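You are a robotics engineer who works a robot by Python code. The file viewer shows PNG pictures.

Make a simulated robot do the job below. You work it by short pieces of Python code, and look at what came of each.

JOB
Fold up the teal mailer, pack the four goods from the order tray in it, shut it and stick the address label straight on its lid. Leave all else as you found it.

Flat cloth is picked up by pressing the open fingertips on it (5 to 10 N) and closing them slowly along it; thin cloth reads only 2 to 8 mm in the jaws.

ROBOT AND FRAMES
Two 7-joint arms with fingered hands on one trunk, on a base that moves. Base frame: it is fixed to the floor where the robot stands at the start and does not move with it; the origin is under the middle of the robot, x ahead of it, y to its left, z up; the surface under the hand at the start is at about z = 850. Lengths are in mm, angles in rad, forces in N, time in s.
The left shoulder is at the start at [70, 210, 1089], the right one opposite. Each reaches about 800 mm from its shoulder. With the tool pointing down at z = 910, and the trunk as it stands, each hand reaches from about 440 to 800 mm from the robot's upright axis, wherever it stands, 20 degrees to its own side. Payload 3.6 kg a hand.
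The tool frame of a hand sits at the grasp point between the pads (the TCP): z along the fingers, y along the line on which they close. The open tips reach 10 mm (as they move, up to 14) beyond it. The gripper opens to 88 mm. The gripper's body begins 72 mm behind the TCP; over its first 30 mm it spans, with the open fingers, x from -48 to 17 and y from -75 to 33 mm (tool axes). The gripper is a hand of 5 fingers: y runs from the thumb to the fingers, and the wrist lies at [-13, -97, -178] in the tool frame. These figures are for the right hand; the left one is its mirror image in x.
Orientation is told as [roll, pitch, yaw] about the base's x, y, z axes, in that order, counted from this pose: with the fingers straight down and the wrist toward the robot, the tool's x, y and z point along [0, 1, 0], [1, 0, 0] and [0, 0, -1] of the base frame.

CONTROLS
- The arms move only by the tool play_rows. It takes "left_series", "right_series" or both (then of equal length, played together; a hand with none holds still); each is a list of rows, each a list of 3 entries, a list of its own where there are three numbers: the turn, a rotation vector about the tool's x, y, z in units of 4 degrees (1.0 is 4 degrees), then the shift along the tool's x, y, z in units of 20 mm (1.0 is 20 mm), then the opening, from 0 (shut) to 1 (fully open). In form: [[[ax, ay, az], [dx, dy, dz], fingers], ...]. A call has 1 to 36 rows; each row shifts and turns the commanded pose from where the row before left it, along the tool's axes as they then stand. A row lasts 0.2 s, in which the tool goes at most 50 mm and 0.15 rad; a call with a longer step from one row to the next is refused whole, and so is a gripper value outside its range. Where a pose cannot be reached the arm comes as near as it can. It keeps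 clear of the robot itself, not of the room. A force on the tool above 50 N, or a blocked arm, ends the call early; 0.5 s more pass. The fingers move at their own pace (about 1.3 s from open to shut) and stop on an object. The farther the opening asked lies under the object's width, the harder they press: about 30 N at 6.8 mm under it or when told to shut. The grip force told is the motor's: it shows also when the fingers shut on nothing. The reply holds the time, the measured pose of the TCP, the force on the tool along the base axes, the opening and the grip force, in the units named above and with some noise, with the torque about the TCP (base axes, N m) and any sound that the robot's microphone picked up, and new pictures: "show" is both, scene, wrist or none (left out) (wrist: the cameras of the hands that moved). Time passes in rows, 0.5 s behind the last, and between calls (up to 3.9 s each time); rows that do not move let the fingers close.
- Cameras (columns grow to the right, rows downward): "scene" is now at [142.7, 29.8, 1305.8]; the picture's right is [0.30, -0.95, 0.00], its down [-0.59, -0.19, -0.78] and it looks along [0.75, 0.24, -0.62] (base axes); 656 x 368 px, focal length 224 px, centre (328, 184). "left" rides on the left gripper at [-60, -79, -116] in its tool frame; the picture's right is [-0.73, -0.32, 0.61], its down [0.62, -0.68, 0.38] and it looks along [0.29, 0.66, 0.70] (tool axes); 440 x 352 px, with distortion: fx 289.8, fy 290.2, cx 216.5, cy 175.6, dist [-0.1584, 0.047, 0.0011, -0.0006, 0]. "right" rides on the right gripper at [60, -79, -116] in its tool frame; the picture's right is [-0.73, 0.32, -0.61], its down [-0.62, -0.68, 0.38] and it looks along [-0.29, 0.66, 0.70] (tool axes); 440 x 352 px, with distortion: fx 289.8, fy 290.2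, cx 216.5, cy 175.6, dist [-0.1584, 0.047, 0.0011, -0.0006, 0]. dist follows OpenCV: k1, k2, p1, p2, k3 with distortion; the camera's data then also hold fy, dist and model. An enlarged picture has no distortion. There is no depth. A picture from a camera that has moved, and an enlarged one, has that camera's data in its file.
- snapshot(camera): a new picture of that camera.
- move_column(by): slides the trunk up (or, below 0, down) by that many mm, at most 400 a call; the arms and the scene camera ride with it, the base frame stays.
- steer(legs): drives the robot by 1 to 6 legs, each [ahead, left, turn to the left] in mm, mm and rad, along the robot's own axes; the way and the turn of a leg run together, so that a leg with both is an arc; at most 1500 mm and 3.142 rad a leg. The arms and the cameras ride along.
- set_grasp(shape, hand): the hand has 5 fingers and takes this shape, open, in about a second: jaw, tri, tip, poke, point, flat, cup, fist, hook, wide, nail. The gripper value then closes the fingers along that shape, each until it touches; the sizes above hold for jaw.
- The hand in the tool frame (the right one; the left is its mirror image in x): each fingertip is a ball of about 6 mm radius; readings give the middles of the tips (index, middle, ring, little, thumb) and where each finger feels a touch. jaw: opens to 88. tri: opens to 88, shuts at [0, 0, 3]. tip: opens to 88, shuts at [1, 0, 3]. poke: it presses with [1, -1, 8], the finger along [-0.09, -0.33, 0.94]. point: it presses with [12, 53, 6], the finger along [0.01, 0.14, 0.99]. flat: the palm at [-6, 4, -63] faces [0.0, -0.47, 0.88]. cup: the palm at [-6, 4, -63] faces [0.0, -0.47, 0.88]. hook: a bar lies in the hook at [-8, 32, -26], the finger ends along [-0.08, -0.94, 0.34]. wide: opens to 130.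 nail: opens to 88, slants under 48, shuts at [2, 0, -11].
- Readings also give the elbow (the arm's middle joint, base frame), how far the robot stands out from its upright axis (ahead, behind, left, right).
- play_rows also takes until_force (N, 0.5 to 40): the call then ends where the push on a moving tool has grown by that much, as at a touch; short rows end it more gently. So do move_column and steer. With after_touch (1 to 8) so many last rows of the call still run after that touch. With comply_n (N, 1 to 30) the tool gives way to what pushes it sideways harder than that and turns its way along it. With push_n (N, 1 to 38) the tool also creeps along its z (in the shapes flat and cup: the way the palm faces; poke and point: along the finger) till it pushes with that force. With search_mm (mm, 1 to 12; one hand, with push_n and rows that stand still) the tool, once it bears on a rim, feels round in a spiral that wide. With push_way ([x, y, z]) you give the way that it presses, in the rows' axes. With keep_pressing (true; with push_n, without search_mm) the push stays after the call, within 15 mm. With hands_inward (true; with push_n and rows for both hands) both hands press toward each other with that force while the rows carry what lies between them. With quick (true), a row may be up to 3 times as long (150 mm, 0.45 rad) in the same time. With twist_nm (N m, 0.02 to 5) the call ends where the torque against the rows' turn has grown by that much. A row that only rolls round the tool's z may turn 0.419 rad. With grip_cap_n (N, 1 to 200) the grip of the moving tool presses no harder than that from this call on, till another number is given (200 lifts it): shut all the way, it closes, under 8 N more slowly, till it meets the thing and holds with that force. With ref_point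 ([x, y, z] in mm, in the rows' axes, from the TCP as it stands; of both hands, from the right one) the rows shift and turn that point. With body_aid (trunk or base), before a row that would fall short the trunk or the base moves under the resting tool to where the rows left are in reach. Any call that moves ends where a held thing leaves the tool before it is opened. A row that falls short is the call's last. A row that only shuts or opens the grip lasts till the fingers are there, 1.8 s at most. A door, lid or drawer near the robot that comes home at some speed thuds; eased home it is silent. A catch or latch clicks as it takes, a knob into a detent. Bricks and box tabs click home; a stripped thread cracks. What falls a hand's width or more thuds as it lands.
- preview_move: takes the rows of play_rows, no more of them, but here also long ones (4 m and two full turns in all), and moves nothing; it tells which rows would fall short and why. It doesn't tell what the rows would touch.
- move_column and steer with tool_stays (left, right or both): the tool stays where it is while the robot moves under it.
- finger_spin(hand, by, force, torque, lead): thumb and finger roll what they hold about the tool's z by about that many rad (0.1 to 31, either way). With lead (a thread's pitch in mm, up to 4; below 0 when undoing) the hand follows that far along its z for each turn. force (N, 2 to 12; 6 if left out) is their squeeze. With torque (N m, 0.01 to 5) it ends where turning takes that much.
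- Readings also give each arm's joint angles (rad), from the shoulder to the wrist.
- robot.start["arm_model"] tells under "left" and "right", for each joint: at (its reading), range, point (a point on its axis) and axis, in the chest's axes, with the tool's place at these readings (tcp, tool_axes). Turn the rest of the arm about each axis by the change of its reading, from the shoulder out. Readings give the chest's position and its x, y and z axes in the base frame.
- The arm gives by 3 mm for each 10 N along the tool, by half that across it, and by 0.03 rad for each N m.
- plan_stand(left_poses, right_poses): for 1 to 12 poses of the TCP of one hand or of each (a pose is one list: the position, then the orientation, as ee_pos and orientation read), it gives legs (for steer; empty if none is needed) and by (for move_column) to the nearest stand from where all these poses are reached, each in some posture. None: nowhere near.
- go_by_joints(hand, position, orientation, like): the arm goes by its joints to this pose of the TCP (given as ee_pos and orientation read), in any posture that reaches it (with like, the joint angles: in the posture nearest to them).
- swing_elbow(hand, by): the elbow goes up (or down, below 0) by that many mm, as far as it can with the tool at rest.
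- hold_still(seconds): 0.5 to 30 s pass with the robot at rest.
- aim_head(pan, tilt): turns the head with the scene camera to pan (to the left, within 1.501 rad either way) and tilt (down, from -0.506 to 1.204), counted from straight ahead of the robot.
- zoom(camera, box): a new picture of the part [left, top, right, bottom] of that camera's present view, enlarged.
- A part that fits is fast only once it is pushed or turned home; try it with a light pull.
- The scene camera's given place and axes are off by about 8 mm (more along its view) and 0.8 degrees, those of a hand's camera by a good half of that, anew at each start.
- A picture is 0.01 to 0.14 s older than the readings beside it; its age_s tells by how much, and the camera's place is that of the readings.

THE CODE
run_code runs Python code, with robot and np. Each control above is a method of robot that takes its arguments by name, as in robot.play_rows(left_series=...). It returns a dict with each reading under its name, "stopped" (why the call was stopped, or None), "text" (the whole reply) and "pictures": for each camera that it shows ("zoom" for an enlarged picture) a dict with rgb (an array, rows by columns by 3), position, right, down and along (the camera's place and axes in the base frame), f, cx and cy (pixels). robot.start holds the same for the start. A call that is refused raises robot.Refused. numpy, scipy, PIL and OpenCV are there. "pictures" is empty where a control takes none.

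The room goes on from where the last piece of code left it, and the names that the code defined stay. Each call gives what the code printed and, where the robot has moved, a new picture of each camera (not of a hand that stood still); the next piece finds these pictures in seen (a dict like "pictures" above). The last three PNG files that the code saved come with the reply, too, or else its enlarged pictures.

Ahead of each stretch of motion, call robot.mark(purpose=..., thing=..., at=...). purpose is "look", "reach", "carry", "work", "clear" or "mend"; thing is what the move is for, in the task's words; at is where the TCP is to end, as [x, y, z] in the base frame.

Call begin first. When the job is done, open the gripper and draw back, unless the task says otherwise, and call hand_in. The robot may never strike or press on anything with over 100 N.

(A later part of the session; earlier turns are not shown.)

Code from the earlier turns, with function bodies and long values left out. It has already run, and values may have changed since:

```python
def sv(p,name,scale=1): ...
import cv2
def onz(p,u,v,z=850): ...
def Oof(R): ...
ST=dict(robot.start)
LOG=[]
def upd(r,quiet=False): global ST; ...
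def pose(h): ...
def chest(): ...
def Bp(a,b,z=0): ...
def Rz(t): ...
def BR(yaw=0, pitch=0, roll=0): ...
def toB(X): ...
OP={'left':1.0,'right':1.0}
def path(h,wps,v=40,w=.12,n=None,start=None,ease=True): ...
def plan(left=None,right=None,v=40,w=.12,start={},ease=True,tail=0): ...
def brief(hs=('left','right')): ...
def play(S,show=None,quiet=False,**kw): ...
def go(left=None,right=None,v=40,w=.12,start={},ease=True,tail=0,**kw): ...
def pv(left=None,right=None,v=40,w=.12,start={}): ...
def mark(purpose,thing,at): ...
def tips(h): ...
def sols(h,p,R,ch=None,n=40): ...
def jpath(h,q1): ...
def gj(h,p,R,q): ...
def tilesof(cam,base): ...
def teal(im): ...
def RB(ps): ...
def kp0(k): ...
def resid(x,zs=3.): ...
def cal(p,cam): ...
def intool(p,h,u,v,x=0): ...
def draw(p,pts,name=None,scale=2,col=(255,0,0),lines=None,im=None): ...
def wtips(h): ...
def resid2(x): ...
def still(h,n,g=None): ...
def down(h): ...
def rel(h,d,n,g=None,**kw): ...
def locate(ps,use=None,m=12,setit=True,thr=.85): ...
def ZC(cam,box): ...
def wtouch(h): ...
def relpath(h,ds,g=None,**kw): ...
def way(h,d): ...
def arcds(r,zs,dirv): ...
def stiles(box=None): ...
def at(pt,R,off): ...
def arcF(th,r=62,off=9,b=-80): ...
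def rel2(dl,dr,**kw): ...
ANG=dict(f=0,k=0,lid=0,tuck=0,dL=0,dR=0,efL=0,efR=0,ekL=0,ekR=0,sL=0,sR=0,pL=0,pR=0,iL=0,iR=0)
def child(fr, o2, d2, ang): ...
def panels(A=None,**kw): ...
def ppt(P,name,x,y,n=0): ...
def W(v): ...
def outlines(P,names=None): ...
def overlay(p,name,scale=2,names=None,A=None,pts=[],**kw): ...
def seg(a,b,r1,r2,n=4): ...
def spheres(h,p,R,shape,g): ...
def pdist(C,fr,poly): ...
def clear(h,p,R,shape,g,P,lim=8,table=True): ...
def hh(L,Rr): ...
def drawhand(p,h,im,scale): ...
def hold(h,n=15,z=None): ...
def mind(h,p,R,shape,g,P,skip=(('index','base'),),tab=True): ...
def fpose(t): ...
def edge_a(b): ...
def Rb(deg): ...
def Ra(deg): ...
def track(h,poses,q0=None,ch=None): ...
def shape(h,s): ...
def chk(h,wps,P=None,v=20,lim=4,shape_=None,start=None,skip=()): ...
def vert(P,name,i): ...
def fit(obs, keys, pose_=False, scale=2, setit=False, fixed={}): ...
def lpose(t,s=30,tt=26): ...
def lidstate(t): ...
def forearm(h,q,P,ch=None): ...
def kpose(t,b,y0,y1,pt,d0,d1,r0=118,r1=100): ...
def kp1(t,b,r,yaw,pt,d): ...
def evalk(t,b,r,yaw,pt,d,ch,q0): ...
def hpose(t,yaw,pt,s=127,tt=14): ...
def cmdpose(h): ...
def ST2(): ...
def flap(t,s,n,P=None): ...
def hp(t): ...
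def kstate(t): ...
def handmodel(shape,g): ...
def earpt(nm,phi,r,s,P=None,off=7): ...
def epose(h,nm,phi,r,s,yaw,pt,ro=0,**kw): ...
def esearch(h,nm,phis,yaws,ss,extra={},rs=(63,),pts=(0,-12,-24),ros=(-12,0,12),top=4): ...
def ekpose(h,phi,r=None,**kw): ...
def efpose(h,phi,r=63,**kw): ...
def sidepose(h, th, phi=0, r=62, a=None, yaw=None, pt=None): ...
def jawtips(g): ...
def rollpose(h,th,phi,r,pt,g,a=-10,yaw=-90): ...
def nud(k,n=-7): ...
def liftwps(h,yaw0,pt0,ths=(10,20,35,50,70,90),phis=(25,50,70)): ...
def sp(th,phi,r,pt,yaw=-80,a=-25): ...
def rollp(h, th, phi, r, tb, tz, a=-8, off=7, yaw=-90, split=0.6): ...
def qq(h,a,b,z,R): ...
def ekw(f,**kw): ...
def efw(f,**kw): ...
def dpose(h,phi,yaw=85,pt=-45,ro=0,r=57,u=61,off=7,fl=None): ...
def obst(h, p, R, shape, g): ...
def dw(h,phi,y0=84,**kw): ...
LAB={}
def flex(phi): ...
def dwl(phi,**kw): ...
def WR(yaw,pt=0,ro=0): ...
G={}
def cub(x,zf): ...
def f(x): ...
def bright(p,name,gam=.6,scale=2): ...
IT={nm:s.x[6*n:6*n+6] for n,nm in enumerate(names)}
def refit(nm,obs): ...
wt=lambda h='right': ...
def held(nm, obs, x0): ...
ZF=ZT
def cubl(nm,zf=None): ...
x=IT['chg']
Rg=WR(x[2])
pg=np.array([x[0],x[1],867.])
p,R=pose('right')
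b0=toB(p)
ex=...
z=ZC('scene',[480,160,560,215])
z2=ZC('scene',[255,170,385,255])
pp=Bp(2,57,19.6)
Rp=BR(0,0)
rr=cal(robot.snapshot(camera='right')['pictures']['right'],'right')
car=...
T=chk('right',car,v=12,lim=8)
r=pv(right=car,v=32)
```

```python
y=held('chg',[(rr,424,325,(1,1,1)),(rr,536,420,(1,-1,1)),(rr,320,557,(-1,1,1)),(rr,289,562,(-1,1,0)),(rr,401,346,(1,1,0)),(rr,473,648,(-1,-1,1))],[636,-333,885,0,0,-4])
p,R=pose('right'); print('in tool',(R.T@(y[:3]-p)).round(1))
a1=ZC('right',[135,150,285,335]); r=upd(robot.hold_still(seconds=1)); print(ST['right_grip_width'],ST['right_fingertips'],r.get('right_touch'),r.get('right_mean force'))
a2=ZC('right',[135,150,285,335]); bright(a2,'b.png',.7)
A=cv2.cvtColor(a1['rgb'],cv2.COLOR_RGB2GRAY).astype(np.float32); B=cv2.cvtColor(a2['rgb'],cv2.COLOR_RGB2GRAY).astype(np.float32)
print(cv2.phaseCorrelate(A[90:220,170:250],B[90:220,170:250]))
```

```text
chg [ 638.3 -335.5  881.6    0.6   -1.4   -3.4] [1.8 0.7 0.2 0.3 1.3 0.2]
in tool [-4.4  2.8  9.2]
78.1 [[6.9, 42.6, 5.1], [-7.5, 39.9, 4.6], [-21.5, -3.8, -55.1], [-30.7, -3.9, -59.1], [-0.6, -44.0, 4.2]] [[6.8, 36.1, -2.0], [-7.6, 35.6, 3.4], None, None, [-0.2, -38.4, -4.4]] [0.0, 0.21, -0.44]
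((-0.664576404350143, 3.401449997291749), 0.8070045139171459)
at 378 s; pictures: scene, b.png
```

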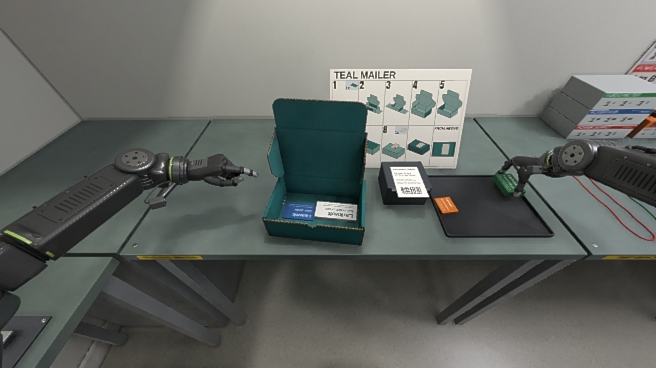

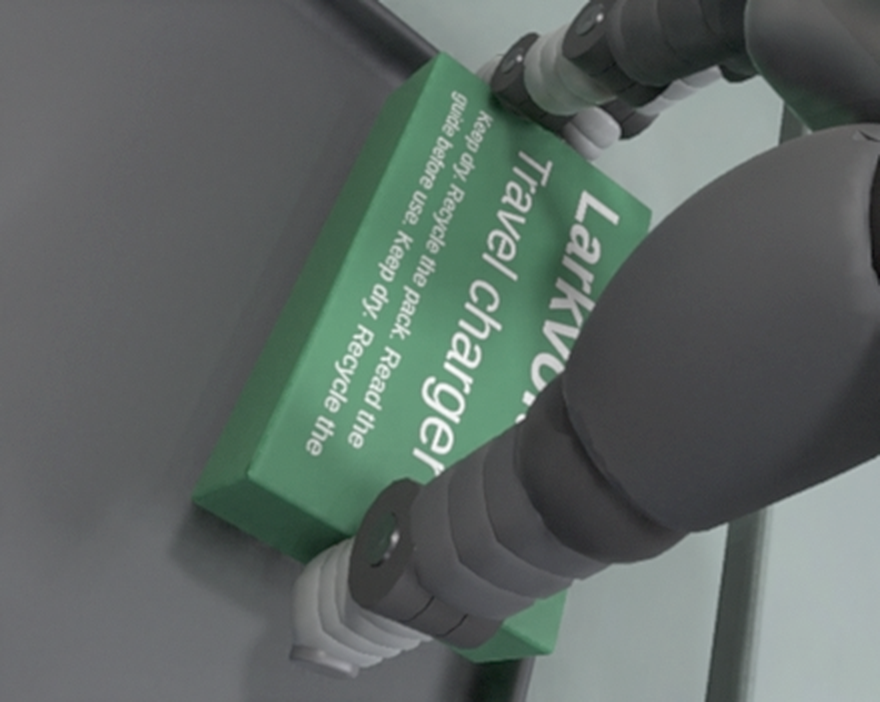

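```python
r=upd(robot.hold_still(seconds=1)); print(ST['right_grip_width'],ST['right_fingertips'],r.get('right_touch'),r.get('right_mean force'))
a3=ZC('right',[135,150,285,335]); bright(a3,'b.png',.7); bright(a1,'a.png',.7)
C_=cv2.cvtColor(a3['rgb'],cv2.COLOR_RGB2GRAY).astype(np.float32)
print(cv2.phaseCorrelate(B[90:220,170:250],C_[90:220,170:250]),'thumb',cv2.phaseCorrelate(A[250:340,150:260],B[250:340,150:260]),cv2.phaseCorrelate(B[250:340,150:260],C_[250:340,150:260]))
```

```text
78.1 [[6.9, 42.6, 5.1], [-7.5, 39.9, 4.6], [-21.5, -3.8, -55.1], [-30.7, -3.9, -59.1], [-0.6, -44.0, 4.2]] [[7.2, 37.0, -1.8], [-7.5, 36.1, 4.1], None, None, [-0.1, -39.0, -3.7]] [0.06, -0.3, -0.48]
((-0.007556540379077603, 0.4902435235410536), 0.9999209306858204) thumb ((0.4401702950736919, 3.6946580399128877), 0.8303119889012089) ((0.009092713406452901, -0.008866146347735082), 0.9610505222391199)
at 379 s; pictures: scene, b.png, a.png
```

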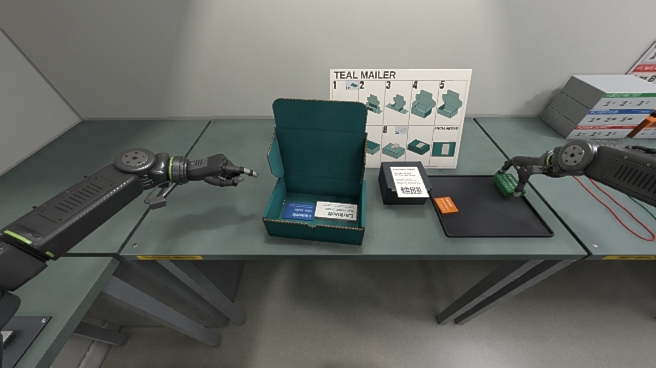

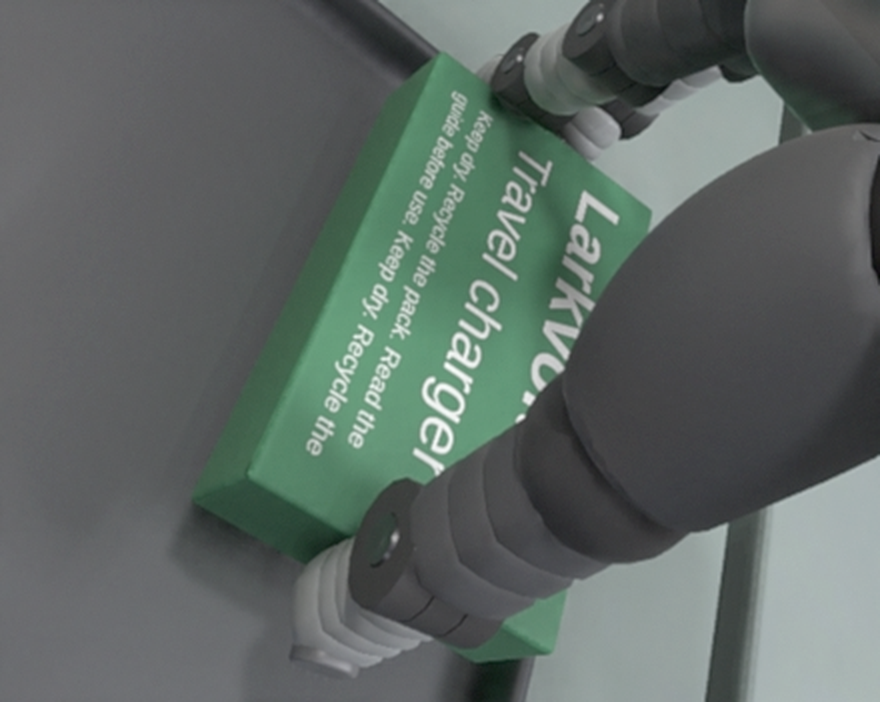

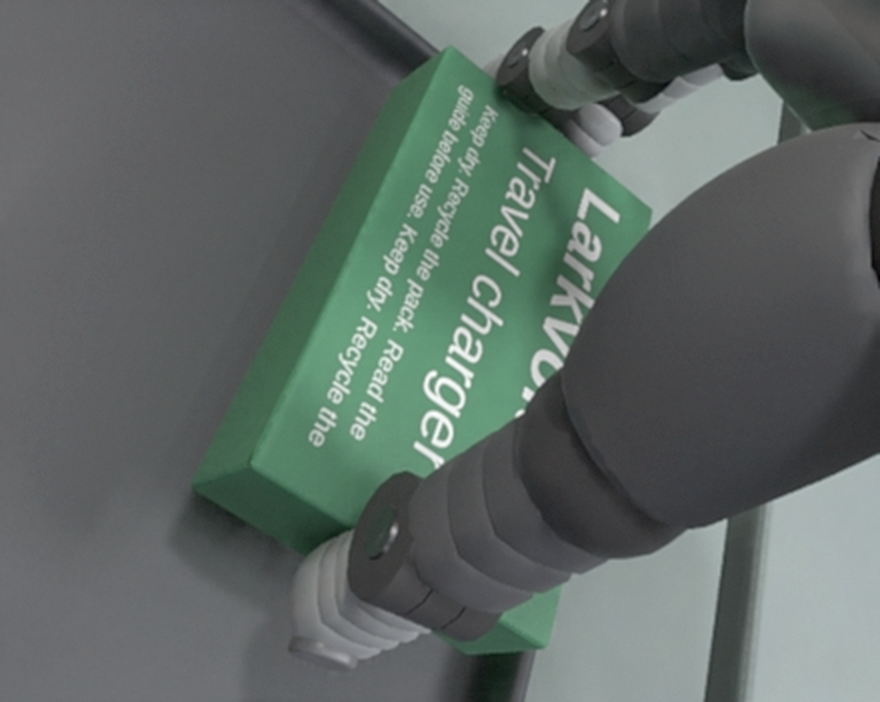

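```python
car=[(np.array([595,-240,945.]),WR(2)),(np.array([515,-60,972.]),WR(10)),(Bp(-72,-130,120),BR(14)),(Bp(-56,-30,116),BR(10)),(Bp(-3,50,108),BR(1)),(Bp(1,59,72),Rp),(Bp(1,59,32),Rp)]
r=go(right=car,v=28)
if not r['stopped']:
    r=relpath('right',[[0,0,-4],[0,0,-4],[0,0,-3],[0,0,-3]],until_force=2)
rr=cal(robot.snapshot(camera='right')['pictures']['right'],'right'); bright(rr,'a.png',.7)
z=ZC('scene',[255,170,385,255]); overlay(z,'b.png',names=['base'])
```

```text
t 385.8 stopped: None {'right_touch': [[7.0, 35.8, -1.2], [-6.8, 35.9, 4.3], None, None, [-0.2, -38.8, -4.4]], "right joints allow a turn about the tool's z of": [0.698, -1.047]}
r B [ 2.1 58.1 31. ] rpy [-0.2 -0.1 -0. ] F [-0.9  1.3  0.1] w 77.5 g 14.2 mar [1.28 0.38 0.56 0.99 1.83 0.15 1.13] {'right_touch': [[7.0, 35.8, -1.2], [-6.8, 35.9, 4.3], None, None, [-0.2, -38.8, -4.4]]}
t 387.0 stopped: stopped in row 4 (right hand): the force on the tool changed by as much as was asked; the commanded pose now lies on the row's line, as far along as the tool got {'right_touch': [[7.4, 35.5, -1.6], [-6.6, 35.9, 4.1], None, None, [-0.4, -39.0, -2.6]], "right joints allow a turn about the tool's z of": [0.698, -1.047], 'stopped in row 4 (right hand)': "the force on the tool changed by as much as was asked; the commanded pose now lies on the row's line, as far along as the tool got"}
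r B [ 2.5 58.5 24.5] rpy [-0.1 -0.1 -0. ] F [-0.3 -1.6  1.3] w 79.0 g 14.2 mar [1.3  0.38 0.55 1.   1.85 0.16 1.13] {'right_touch': [[7.4, 35.5, -1.6], [-6.6, 35.9, 4.1], None, None, [-0.4, -39.0, -2.6]]}
at 387 s; pictures: scene, right, a.png, b.png
```

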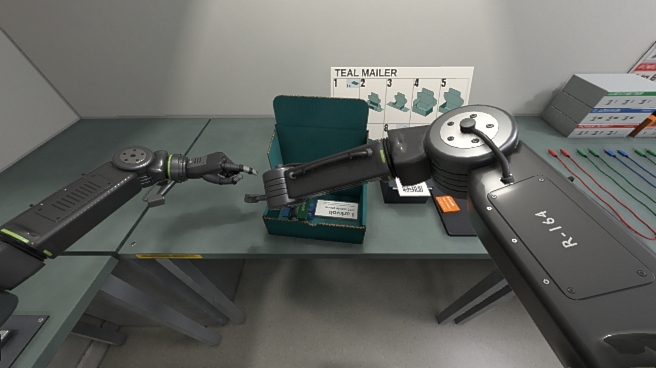

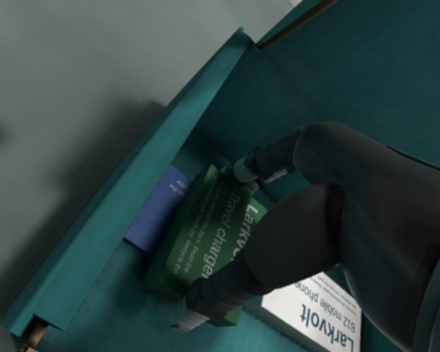

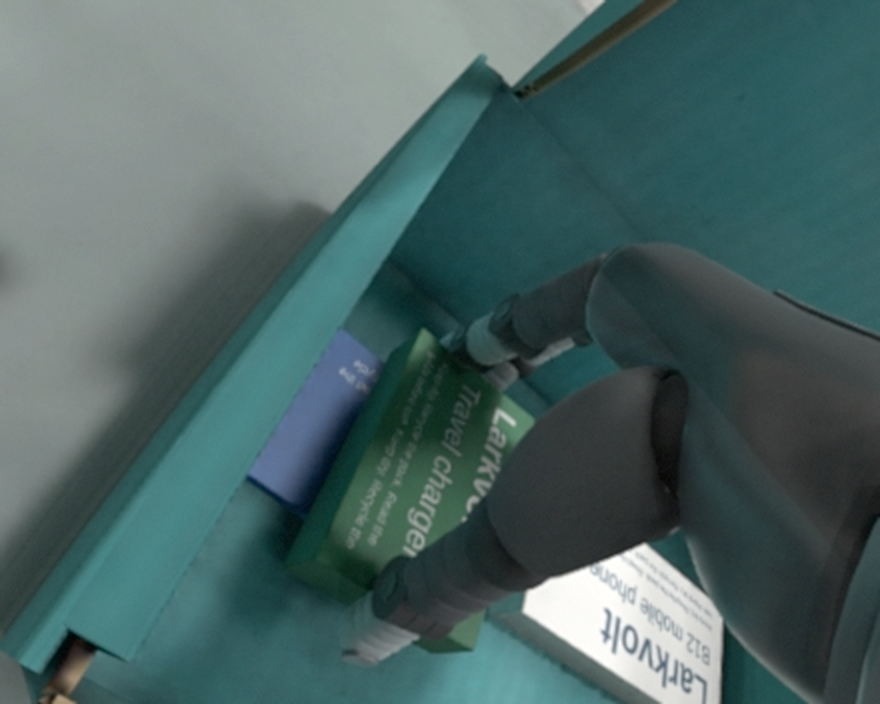

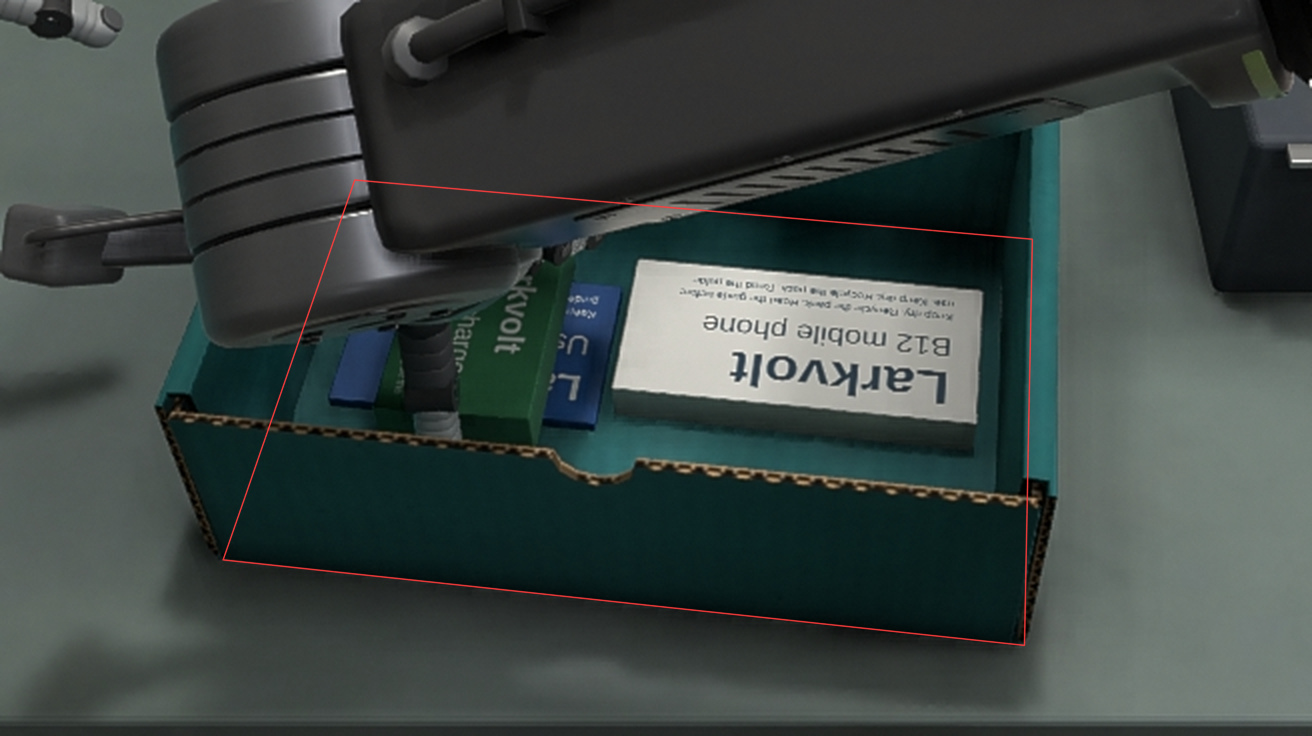

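```python
r=relpath('right',[[0,0,0],[0,0,2]],g=1.,grip_cap_n=200,quiet=True)
x=IT['batt']; Rg=WR(x[2]); pg=np.array([x[0],x[1],863.6])+Rz(np.radians(x[2]))@[.5,0,0]
ex=[(Bp(1,58,65),Rp,1.),(Bp(-4,46,98),BR(2),.9),(Bp(-52,-30,104),BR(11),.76),(Bp(-70,-120,106),BR(15),.76),(np.array([512,-40,962.]),WR(8),.76),(np.array([568,-132,940.]),Rg,.76),(pg+[-1,0,40],Rg,.76),(pg+[0,0,12],Rg,.76)]
T=chk('right',ex,v=12,lim=7); print(min(min(obst('right',t[0],t[1],'tri',t[2]).values()) for t in T))
r=pv(right=ex+[(pg,Rg)],v=36); assert 'every row' in r['text']
mark('reach','spare battery',pg)
r=go(right=ex,v=36,tail=1); print(ST['right_fingertips'],pose('right')[0],pg)
rr=cal(robot.snapshot(camera='right')['pictures']['right'],'right')
draw(rr,[],'a.png',2,col=(60,255,60),lines=cubl('batt'))
z2=ZC('scene',[255,170,385,255]); overlay(z2,'c.png',names=['base'])
```

```text
right 51 []
12
18 rows: every row is in reach
right fingertips at the last pose, as now bent (base frame): [[631.0, -127.0, 860.0], [634.0, -141.0, 860.0], [583.0, -159.0, 917.0], [584.0, -169.0, 921.0], [538.0, -142.0, 862.0]]
t 397.1 stopped: None {"right joints allow a turn about the tool's z of": [1.92, -0.175]}
r B [  70.9 -348.    23.5] rpy [-0.1 -0.1 13.9] F [ 0.8 -0.6  0.2] w 66.8 g 0.1 mar [1.23 1.39 0.45 0.7  1.83 0.76 2.17] {}
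[[7.6, 39.6, 2.6], [-6.8, 39.6, 4.0], [-20.8, -5.4, -46.0], [-29.8, -6.9, -50.9], [0.7, -40.2, 3.3]] [ 586.6 -136.7  873.5] [ 588.47 -139.37  863.6 ]
at 397 s; pictures: scene, right, a.png, c.png
```

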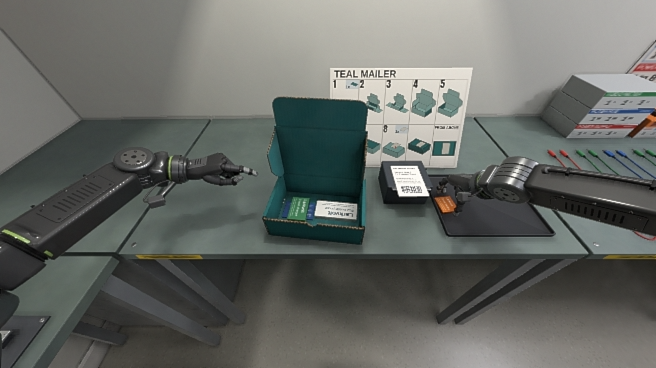

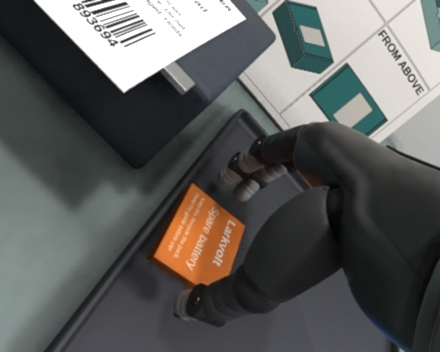

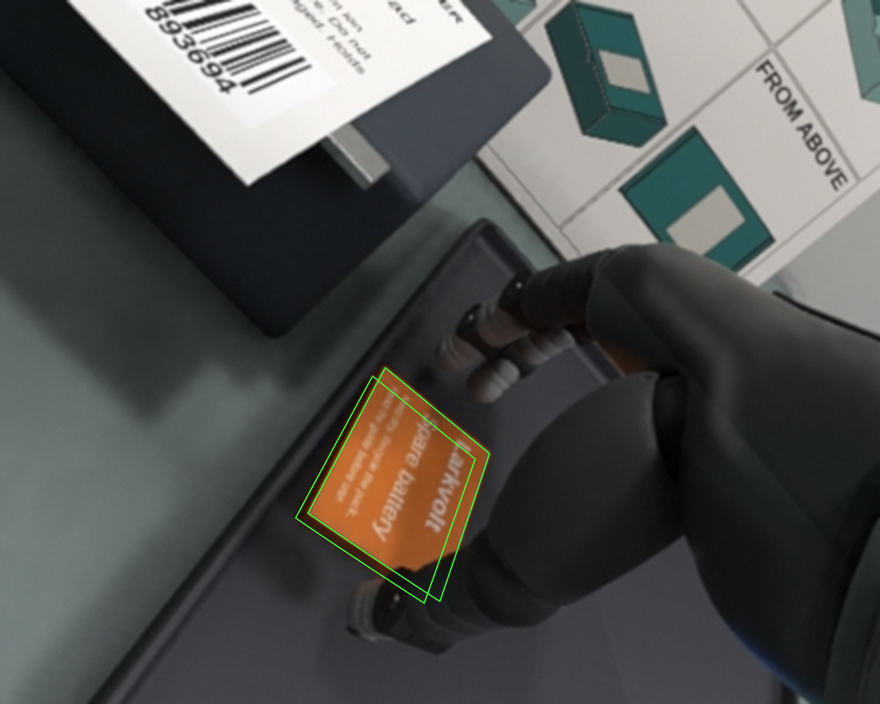

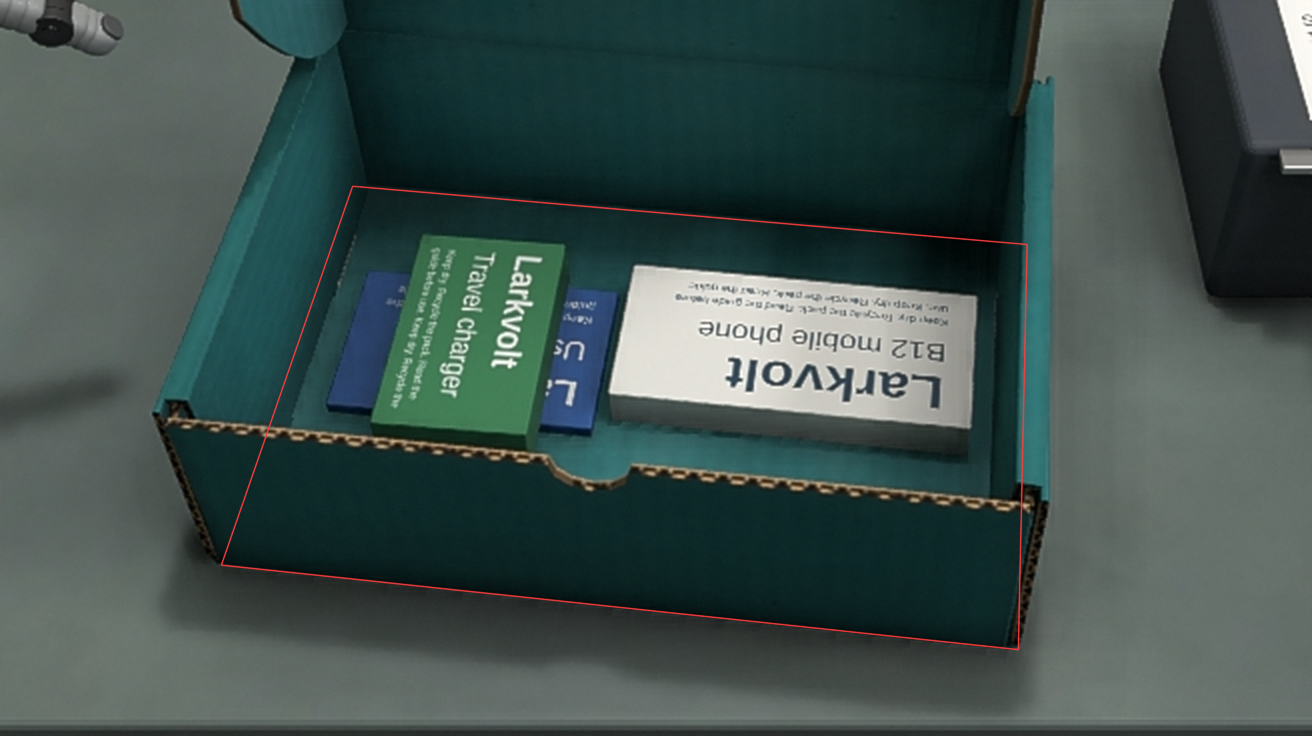

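```python
LAB['r2']=rr; LAB['s3']=ZC('scene',[372,152,442,206])
print('phone',[toB(onz(z2,u/2,v/2,865.2)).round(1) for u,v in[(977,296),(970,427),(634,266),(610,393)]],'wall',toB(onz(z2,992/2,380/2,852.2)).round(1))
p,R=pose('right')
r=go(right=[(pg+[0,0,4],Rg),(pg+[0,0,-5],Rg)],v=4,ease=False,until_force=2); print(pose('right')[0],wt())
r=play(still('right',3,g=.4),push_n=2,grip_cap_n=9); print([t.round(1) for t in wtips('right')],wt())
pp=Bp(13,-42,25); mark('carry','spare battery',pp)
r=relpath('right',[[0,0,3],[0,0,5],[0,0,6],[0,0,0],[0,0,0]]); print(ST['right_fingertips'],LOG[-1].get('right_touch'))
a1=ZC('right',[135,160,275,325]); bright(a1,'a.png',.7)
```

```text
phone [array([  40.3, -101. ,   15.2]), array([ -11.1, -100.7,   15.2]), array([40. , 11.1, 15.2]), array([-11.2,  10.5,  15.2])] wall [  17.1 -107.7    2.2]
t 398.7 stopped: stopped in row 4 (right hand): the force on the tool changed by as much as was asked; the commanded pose now lies on the row's line, as far along as the tool got {"right joints allow a turn about the tool's z of": [1.92, -0.175], 'stopped in row 4 (right hand)': "the force on the tool changed by as much as was asked; the commanded pose now lies on the row's line, as far along as the tool got"}
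r B [  73.  -351.8   15.1] rpy [-0.1 -0.1 13.9] F [-0.5  0.1 -0.2] w 66.8 g 0.0 mar [1.26 1.4  0.45 0.73 1.85 0.79 2.16] {}
[ 588.  -140.8  865.1] []
t 400.6 stopped: None {'left_mean force': [0.02, 0.32, 0.04], 'right_mean force': [0.8, 0.28, 1.97], 'right_touch': [[7.4, 26.1, 3.4], [-7.3, 25.7, 3.5], None, None, [0.2, -27.6, 3.1]], "right joints allow a turn about the tool's z of": [1.92, -0.175]}
r B [  73.2 -351.5   15. ] rpy [-0.1 -0.1 13.9] F [ 0.8 -0.4  1.3] w 46.9 g 9.1 mar [1.26 1.4  0.45 0.73 1.84 0.79 2.16] {'right_touch': [[7.4, 26.1, 3.4], [-7.3, 25.7, 3.5], None, None, [0.2, -27.6, 3.1]]}
[array([ 615.8, -132. ,  862.2]), array([ 619.6, -145.4,  862.2]), array([ 584. , -161.8,  917.6]), array([ 584.9, -171.4,  924. ]), array([ 557.5, -143.2,  863.2])] [array([ 613.8, -131. ,  861.6]), array([ 614.5, -145.7,  861.5]), None, None, array([ 560.8, -142.5,  861.9])]
t 402.3 stopped: None {'left_mean force': [0.03, -0.14, -0.15], 'right_mean force': [0.04, 0.13, 0.08], 'right_touch': [[6.9, 26.3, 3.2], [-6.6, 25.8, 3.3], None, None, [-0.2, -25.9, 1.6]], "right joints allow a turn about the tool's z of": [1.92, -0.175]}
r B [  73.3 -352.6   26.2] rpy [-0.1 -0.1 13.9] F [ 0.5 -0.8  0. ] w 46.9 g 9.2 mar [1.23 1.39 0.46 0.71 1.81 0.76 2.19] {'right_touch': [[6.9, 26.3, 3.2], [-6.6, 25.8, 3.3], None, None, [-0.2, -25.9, 1.6]]}
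[[7.2, 29.0, 3.6], [-7.4, 30.8, 2.8], [-21.0, -4.1, -54.9], [-31.0, -4.0, -59.4], [-0.2, -30.9, 1.8]] [[6.9, 26.3, 3.2], [-6.6, 25.8, 3.3], None, None, [-0.2, -25.9, 1.6]]
at 402 s; pictures: scene, right, a.png
```

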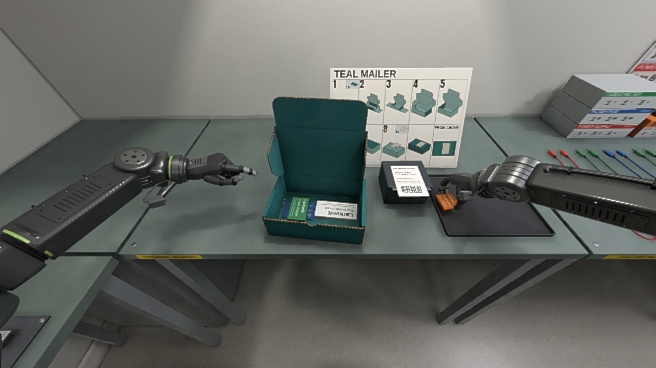

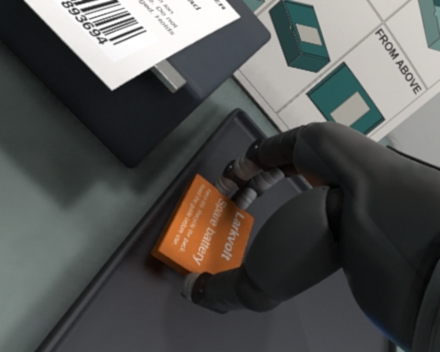

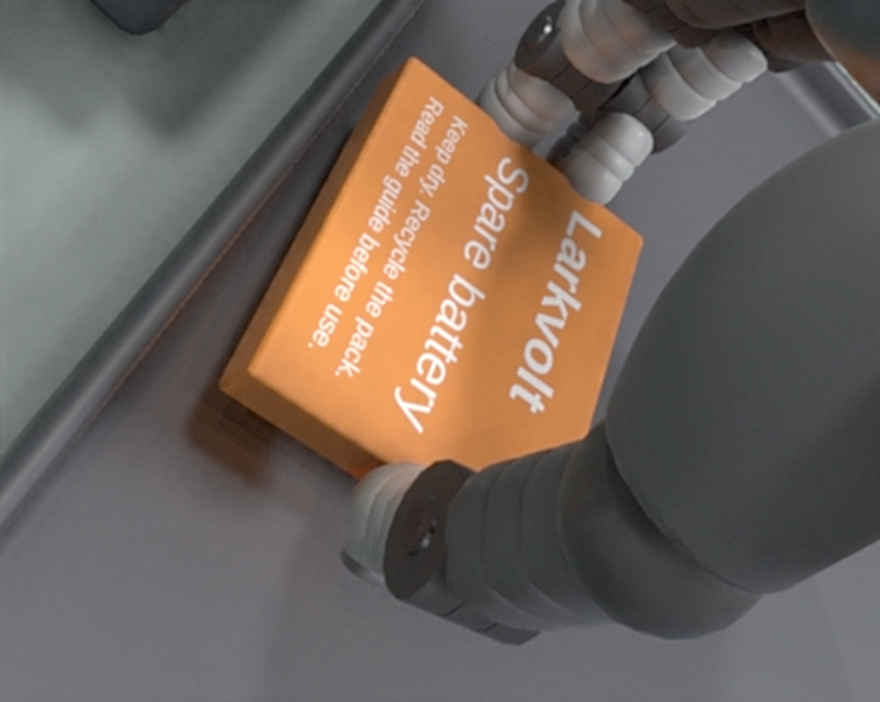

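```python
z=ZC('scene',[340,118,400,200]); overlay(z,'a.png',names=['dR','lid'])
z1=ZC('scene',[250,118,310,200]); overlay(z1,'b.png',names=['dL','lid'])
pl=cal(robot.snapshot(camera='left')['pictures']['left'],'left'); overlay(pl,'c.png',names=['lid','dL','dR','tuck','sL'])
```

```text
at 402 s; pictures: a.png, b.png, c.png
```

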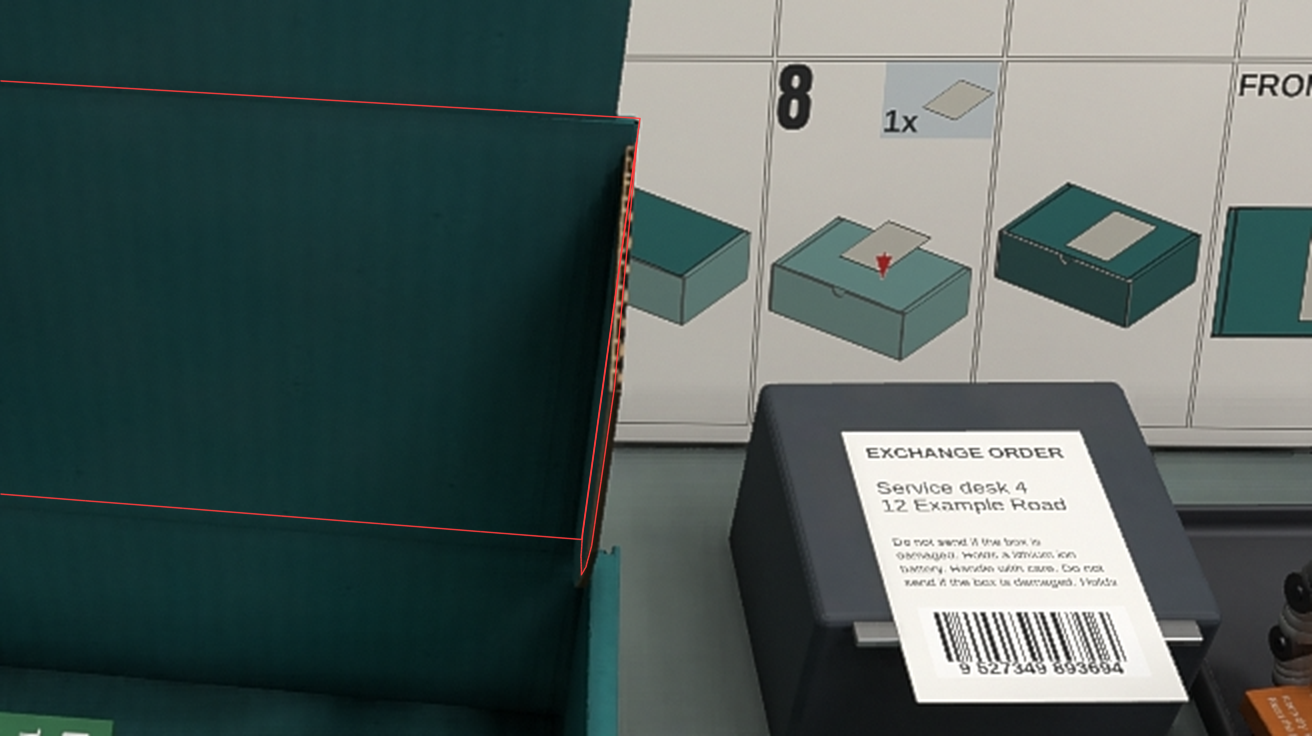

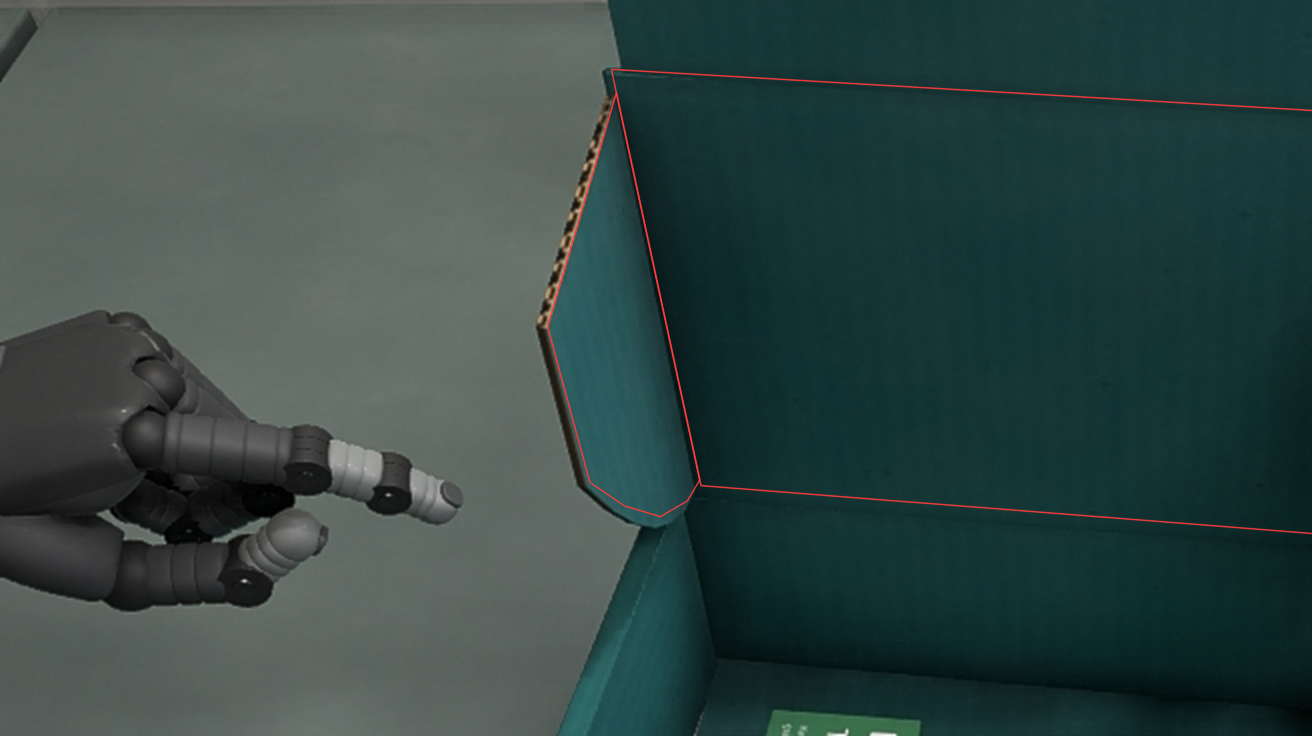

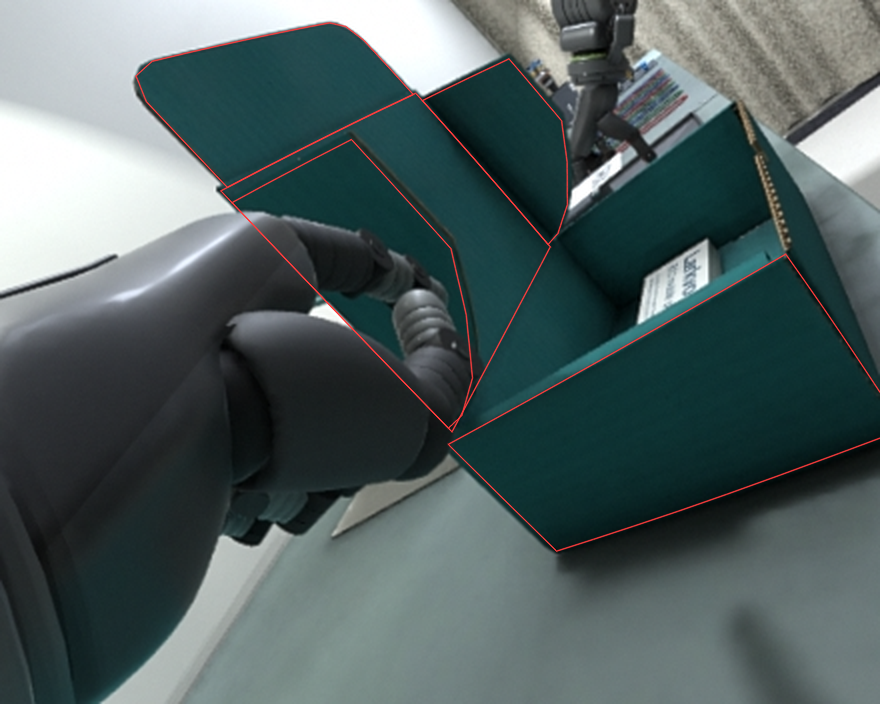

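```python
ANG.update(dR=91,dL=88)
p,R=pose('right'); Rp=BR(0,0)
car=[(p+[-6,-4,35],R),(np.array([560,-128,950.]),WR(5)),(np.array([512,-40,968.]),WR(9)),(Bp(-70,-125,112),BR(12)),(Bp(-50,-58,110),BR(5)),(Bp(5,-38,100),BR(0)),(Bp(14,-38,66),Rp),(Bp(14,-38,36),Rp)]
OP['right']=.58; T=chk('right',car,v=12,lim=8); OP['right']=.4
r=go(right=car,v=26)
if not r['stopped']:
    r=relpath('right',[[0,0,-4],[0,0,-3],[0,0,-3],[0,0,-2]],until_force=2)
rr=cal(robot.snapshot(camera='right')['pictures']['right'],'right'); bright(rr,'a.png',.7)
```

```text
right 46 []
t 407.9 stopped: None {'right_touch': [[7.4, 25.8, 2.7], [-8.2, 26.3, 3.2], None, None, [-0.3, -26.1, 3.2]], "right joints allow a turn about the tool's z of": [1.222, -0.873]}
r B [ 16.2 -33.7  38.6] rpy [ 0.3  0.5 -0.2] F [-0.2 -0.5 -0.3] w 46.9 g 8.7 mar [1.18 0.64 0.44 0.74 1.87 0.26 1.09] {'right_touch': [[7.4, 25.8, 2.7], [-8.2, 26.3, 3.2], None, None, [-0.3, -26.1, 3.2]]}
t 409.0 stopped: None {'right_touch': [[6.7, 26.1, 3.4], [-8.1, 26.5, 2.7], None, None, [0.5, -26.8, 3.5]], "right joints allow a turn about the tool's z of": [1.222, -1.047]}
r B [ 14.9 -35.7  27.1] rpy [ 0.3  0.5 -0.2] F [0.4 0.8 2. ] w 47.0 g 9.7 mar [1.2  0.64 0.43 0.74 1.9  0.26 1.07] {'right_touch': [[6.7, 26.1, 3.4], [-8.1, 26.5, 2.7], None, None, [0.5, -26.8, 3.5]]}
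at 409 s; pictures: scene, right, a.png
```

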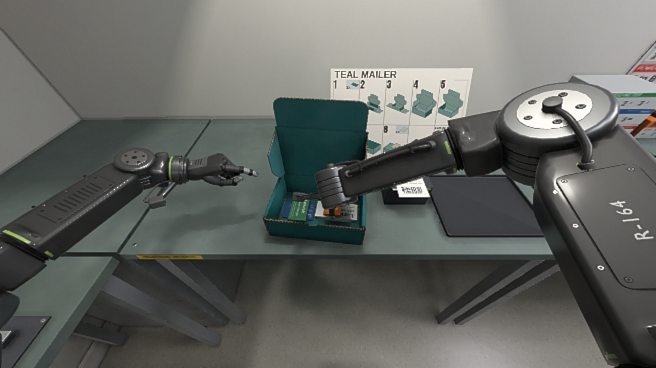

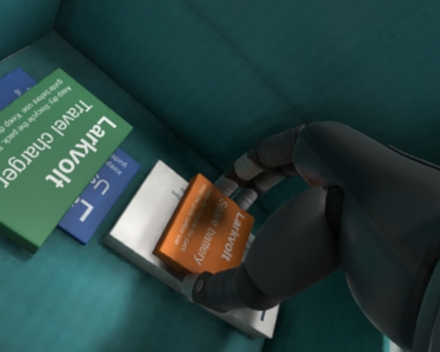

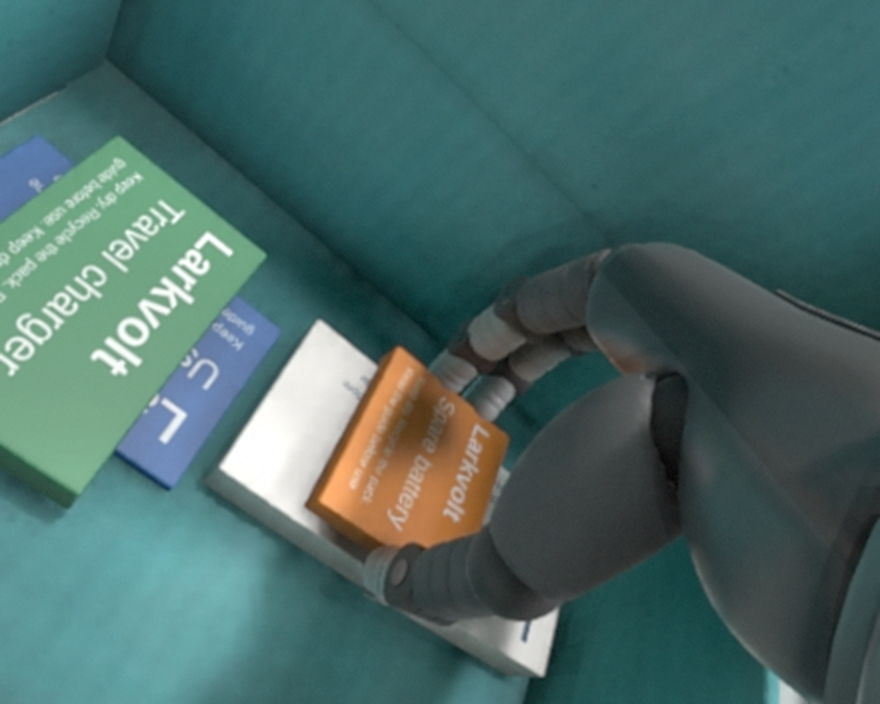

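```python
def LP(psi,tau,**kw): return panels(k=90 if psi<86 else 86.5,lid=(90-psi) if psi<86 else 93.5-psi,tuck=tau,**kw)
TR=np.array([0,6,3.])
def tpose(psi,tau,pt,r=48,b=25,yaw=10,ro=0,gap=0):
    P=LP(psi,tau); R=BR(yaw,pt,ro); fr,poly=P['tuck']; off=7.
    for _ in range(6):
        p=at(W(ppt(P,'tuck',r,b,-off)),R,TR)
        d=min((pdist(C,fr,poly)-rr_).min() for k,(C,rr_) in spheres('right',p,R,'tri',0.).items() if k in('thumb','index','others'))
        off+=gap-d
    return p,R,P,off
KA=[(89,0,0,8),(80,4,0,0),(65,4,-4,0),(45,3,-10,0),(22,3,-16,0),(1,3,-22,0),(1,20,-28,0),(2,45,-36,0),(6,72,-44,0),(12,81,-45,0),(20,90,-45,0),(29,99,-45,0),(29.5,105,-45,0),(23,101,-45,0)]
RA=[]
for psi,tau,pt,gap in KA:
    p,R,P,off=tpose(psi,tau,pt,gap=gap); RA.append((p,R)); print(psi,tau,toB(p).round(0),round(off,1),clear('right',p,R,'tri',0.,P,3))
def lhold(yaw,pt,a=12,g=.08): R=BR(yaw,pt); return at(Bp(a,115.5,85.5),R,[0,g*44+6,3]),R
c0,C0=chest(); print(c0)
labp=[(np.array([540,-25,915.]),WR(-3,-67)),(np.array([582,-25,915.]),WR(-3,-67)),(np.array([520,100,970.]),WR(-6,-67)),(Bp(-42,0,120),BR(0,-67)),(Bp(-42,0,95),BR(0,-67))]
qR=np.array(ST['right_joint angles']); qL=np.array(ST['left_joint angles'])
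for dx in(-100,-140,-180):
  for dy in(0,50):
    ch=(c0+[dx,dy,0],C0)
    oR,q=track('right',[RA[4],RA[3],RA[2],RA[1]]+RA,qR,ch); oL=[track('left',[lhold(y,-42)],qL,ch)[0][0][:3] for y in(-45,-55,-65)]
    oB,_=track('right',labp,q,ch)
    print(dx,dy,[x[:3] for x in oR[4:]][::2],oR[-1],'| L',oL,'| lab',[x[:3] for x in oB])
```

```text
89 0 [105.  24. 279.] 33.4 []
80 4 [ 52.  24. 280.] 19.7 [('thumb', 'tuck', 0), ('thumb2', 'tuck', 3)]
65 4 [  0.  24. 268.] 18.7 [('thumb', 'tuck', 0)]
45 3 [-60.  24. 231.] 17.1 [('thumb', 'tuck', 0)]
22 3 [-110.   24.  165.] 14.3 [('thumb', 'tuck', 0)]
1 3 [-128.   24.   91.] 11.3 [('thumb', 'tuck', 0)]
1 20 [-128.   24.   74.] 9.0 [('thumb', 'tuck', 0), ('index', 'tuck', 3), ('others', 'tuck', 2)]
2 45 [-120.   24.   55.] 7.5 [('thumb', 'tuck', 2), ('index', 'tuck', 2), ('others', 'tuck', 0)]
6 72 [-105.   24.   51.] 7.8 [('index', 'tuck', 2), ('others', 'tuck', 0)]
12 81 [-101.   24.   65.] 7.8 [('index', 'tuck', 2), ('others', 'tuck', 0)]
20 90 [-94.  24.  85.] 7.8 [('index', 'tuck', 2), ('others', 'tuck', 0)]
29 99 [-84.  24. 106.] 7.8 [('index', 'tuck', 2), ('others', 'tuck', 0)]
29.5 105 [-80.  24. 105.] 7.8 [('index', 'tuck', 2), ('others', 'tuck', 0)]
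23 101 [-85.  24.  89.] 7.8 [('thumb', 'f', 3), ('index', 'tuck', 2), ('others', 'tuck', 0)]
[  57.8  208.  1159.3]
-100 0 [(0.07, 2, 24), (0.18, 6, 0), (0.17, 6, 0), (0.03, 6, 0), (0.03, 3, 19), (0.03, 3, 12), (0.03, 3, 6)] (0.03, 3, 11, 0.05) | L [(0.72, 5, 0), (0.55, 6, 0), (0.27, 6, 0)] | lab [(0.15, 6, 0), (0.36, 6, 0), (0.26, 6, 0), (0.31, 6, 0), (0.37, 6, 0)]
-100 50 [(0.22, 6, 11), (0.24, 6, 0), (0.16, 6, 0), (0.03, 3, 0), (0.03, 3, 27), (0.03, 3, 21), (0.03, 3, 14)] (0.03, 3, 18, 0.09) | L [(0.78, 5, 0), (0.66, 6, 0), (0.37, 6, 0)] | lab [(0.23, 6, 0), (0.41, 6, 0), (0.25, 6, 0), (0.32, 6, 0), (0.41, 6, 0)]
-140 0 [(0.21, 2, 65), (0.21, 6, 0), (0.19, 6, 0), (0.15, 3, 0), (0.03, 3, 10), (0.03, 3, 5), (0.03, 3, 0)] (0.03, 3, 2, 0.01) | L [(0.73, 5, 0), (0.43, 6, 0), (0.03, 6, 1)] | lab [(0.2, 6, 0), (0.42, 6, 0), (0.27, 6, 0), (0.3, 6, 0), (0.36, 6, 0)]
-140 50 [(0.25, 6, 50), (0.22, 6, 0), (0.19, 6, 0), (0.13, 6, 0), (0.03, 3, 16), (0.03, 3, 10), (0.03, 3, 3)] (0.03, 3, 7, 0.03) | L [(0.78, 5, 0), (0.54, 6, 0), (0.2, 6, 0)] | lab [(0.27, 6, 0), (0.47, 6, 0), (0.28, 6, 0), (0.31, 6, 0), (0.4, 6, 0)]
-180 0 [(0.03, 4, 103), (0.21, 2, 0), (0.21, 6, 0), (0.04, 6, 0), (0.03, 6, 0), (0.03, 3, 0), (0.03, 6, 0)] (0.03, 6, 0, 0.0) | L [(0.6, 6, 0), (0.25, 6, 7), (0.14, 6, 38)] | lab [(0.28, 6, 0), (0.49, 6, 0), (0.31, 6, 0), (0.3, 6, 0), (0.36, 2, 0)]
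-180 50 [(0.14, 4, 76), (0.23, 6, 0), (0.22, 6, 0), (0.05, 6, 0), (0.03, 3, 2), (0.03, 3, 0), (0.04, 6, 0)] (0.13, 6, 0, 0.0) | L [(0.71, 6, 0), (0.26, 4, 0), (0.2, 6, 34)] | lab [(0.55, 6, 0), (0.67, 7, 0), (0.45, 6, 0), (0.38, 6, 0), (0.43, 6, 0)]
at 409 s; pictures: none, as the robot has not moved
```

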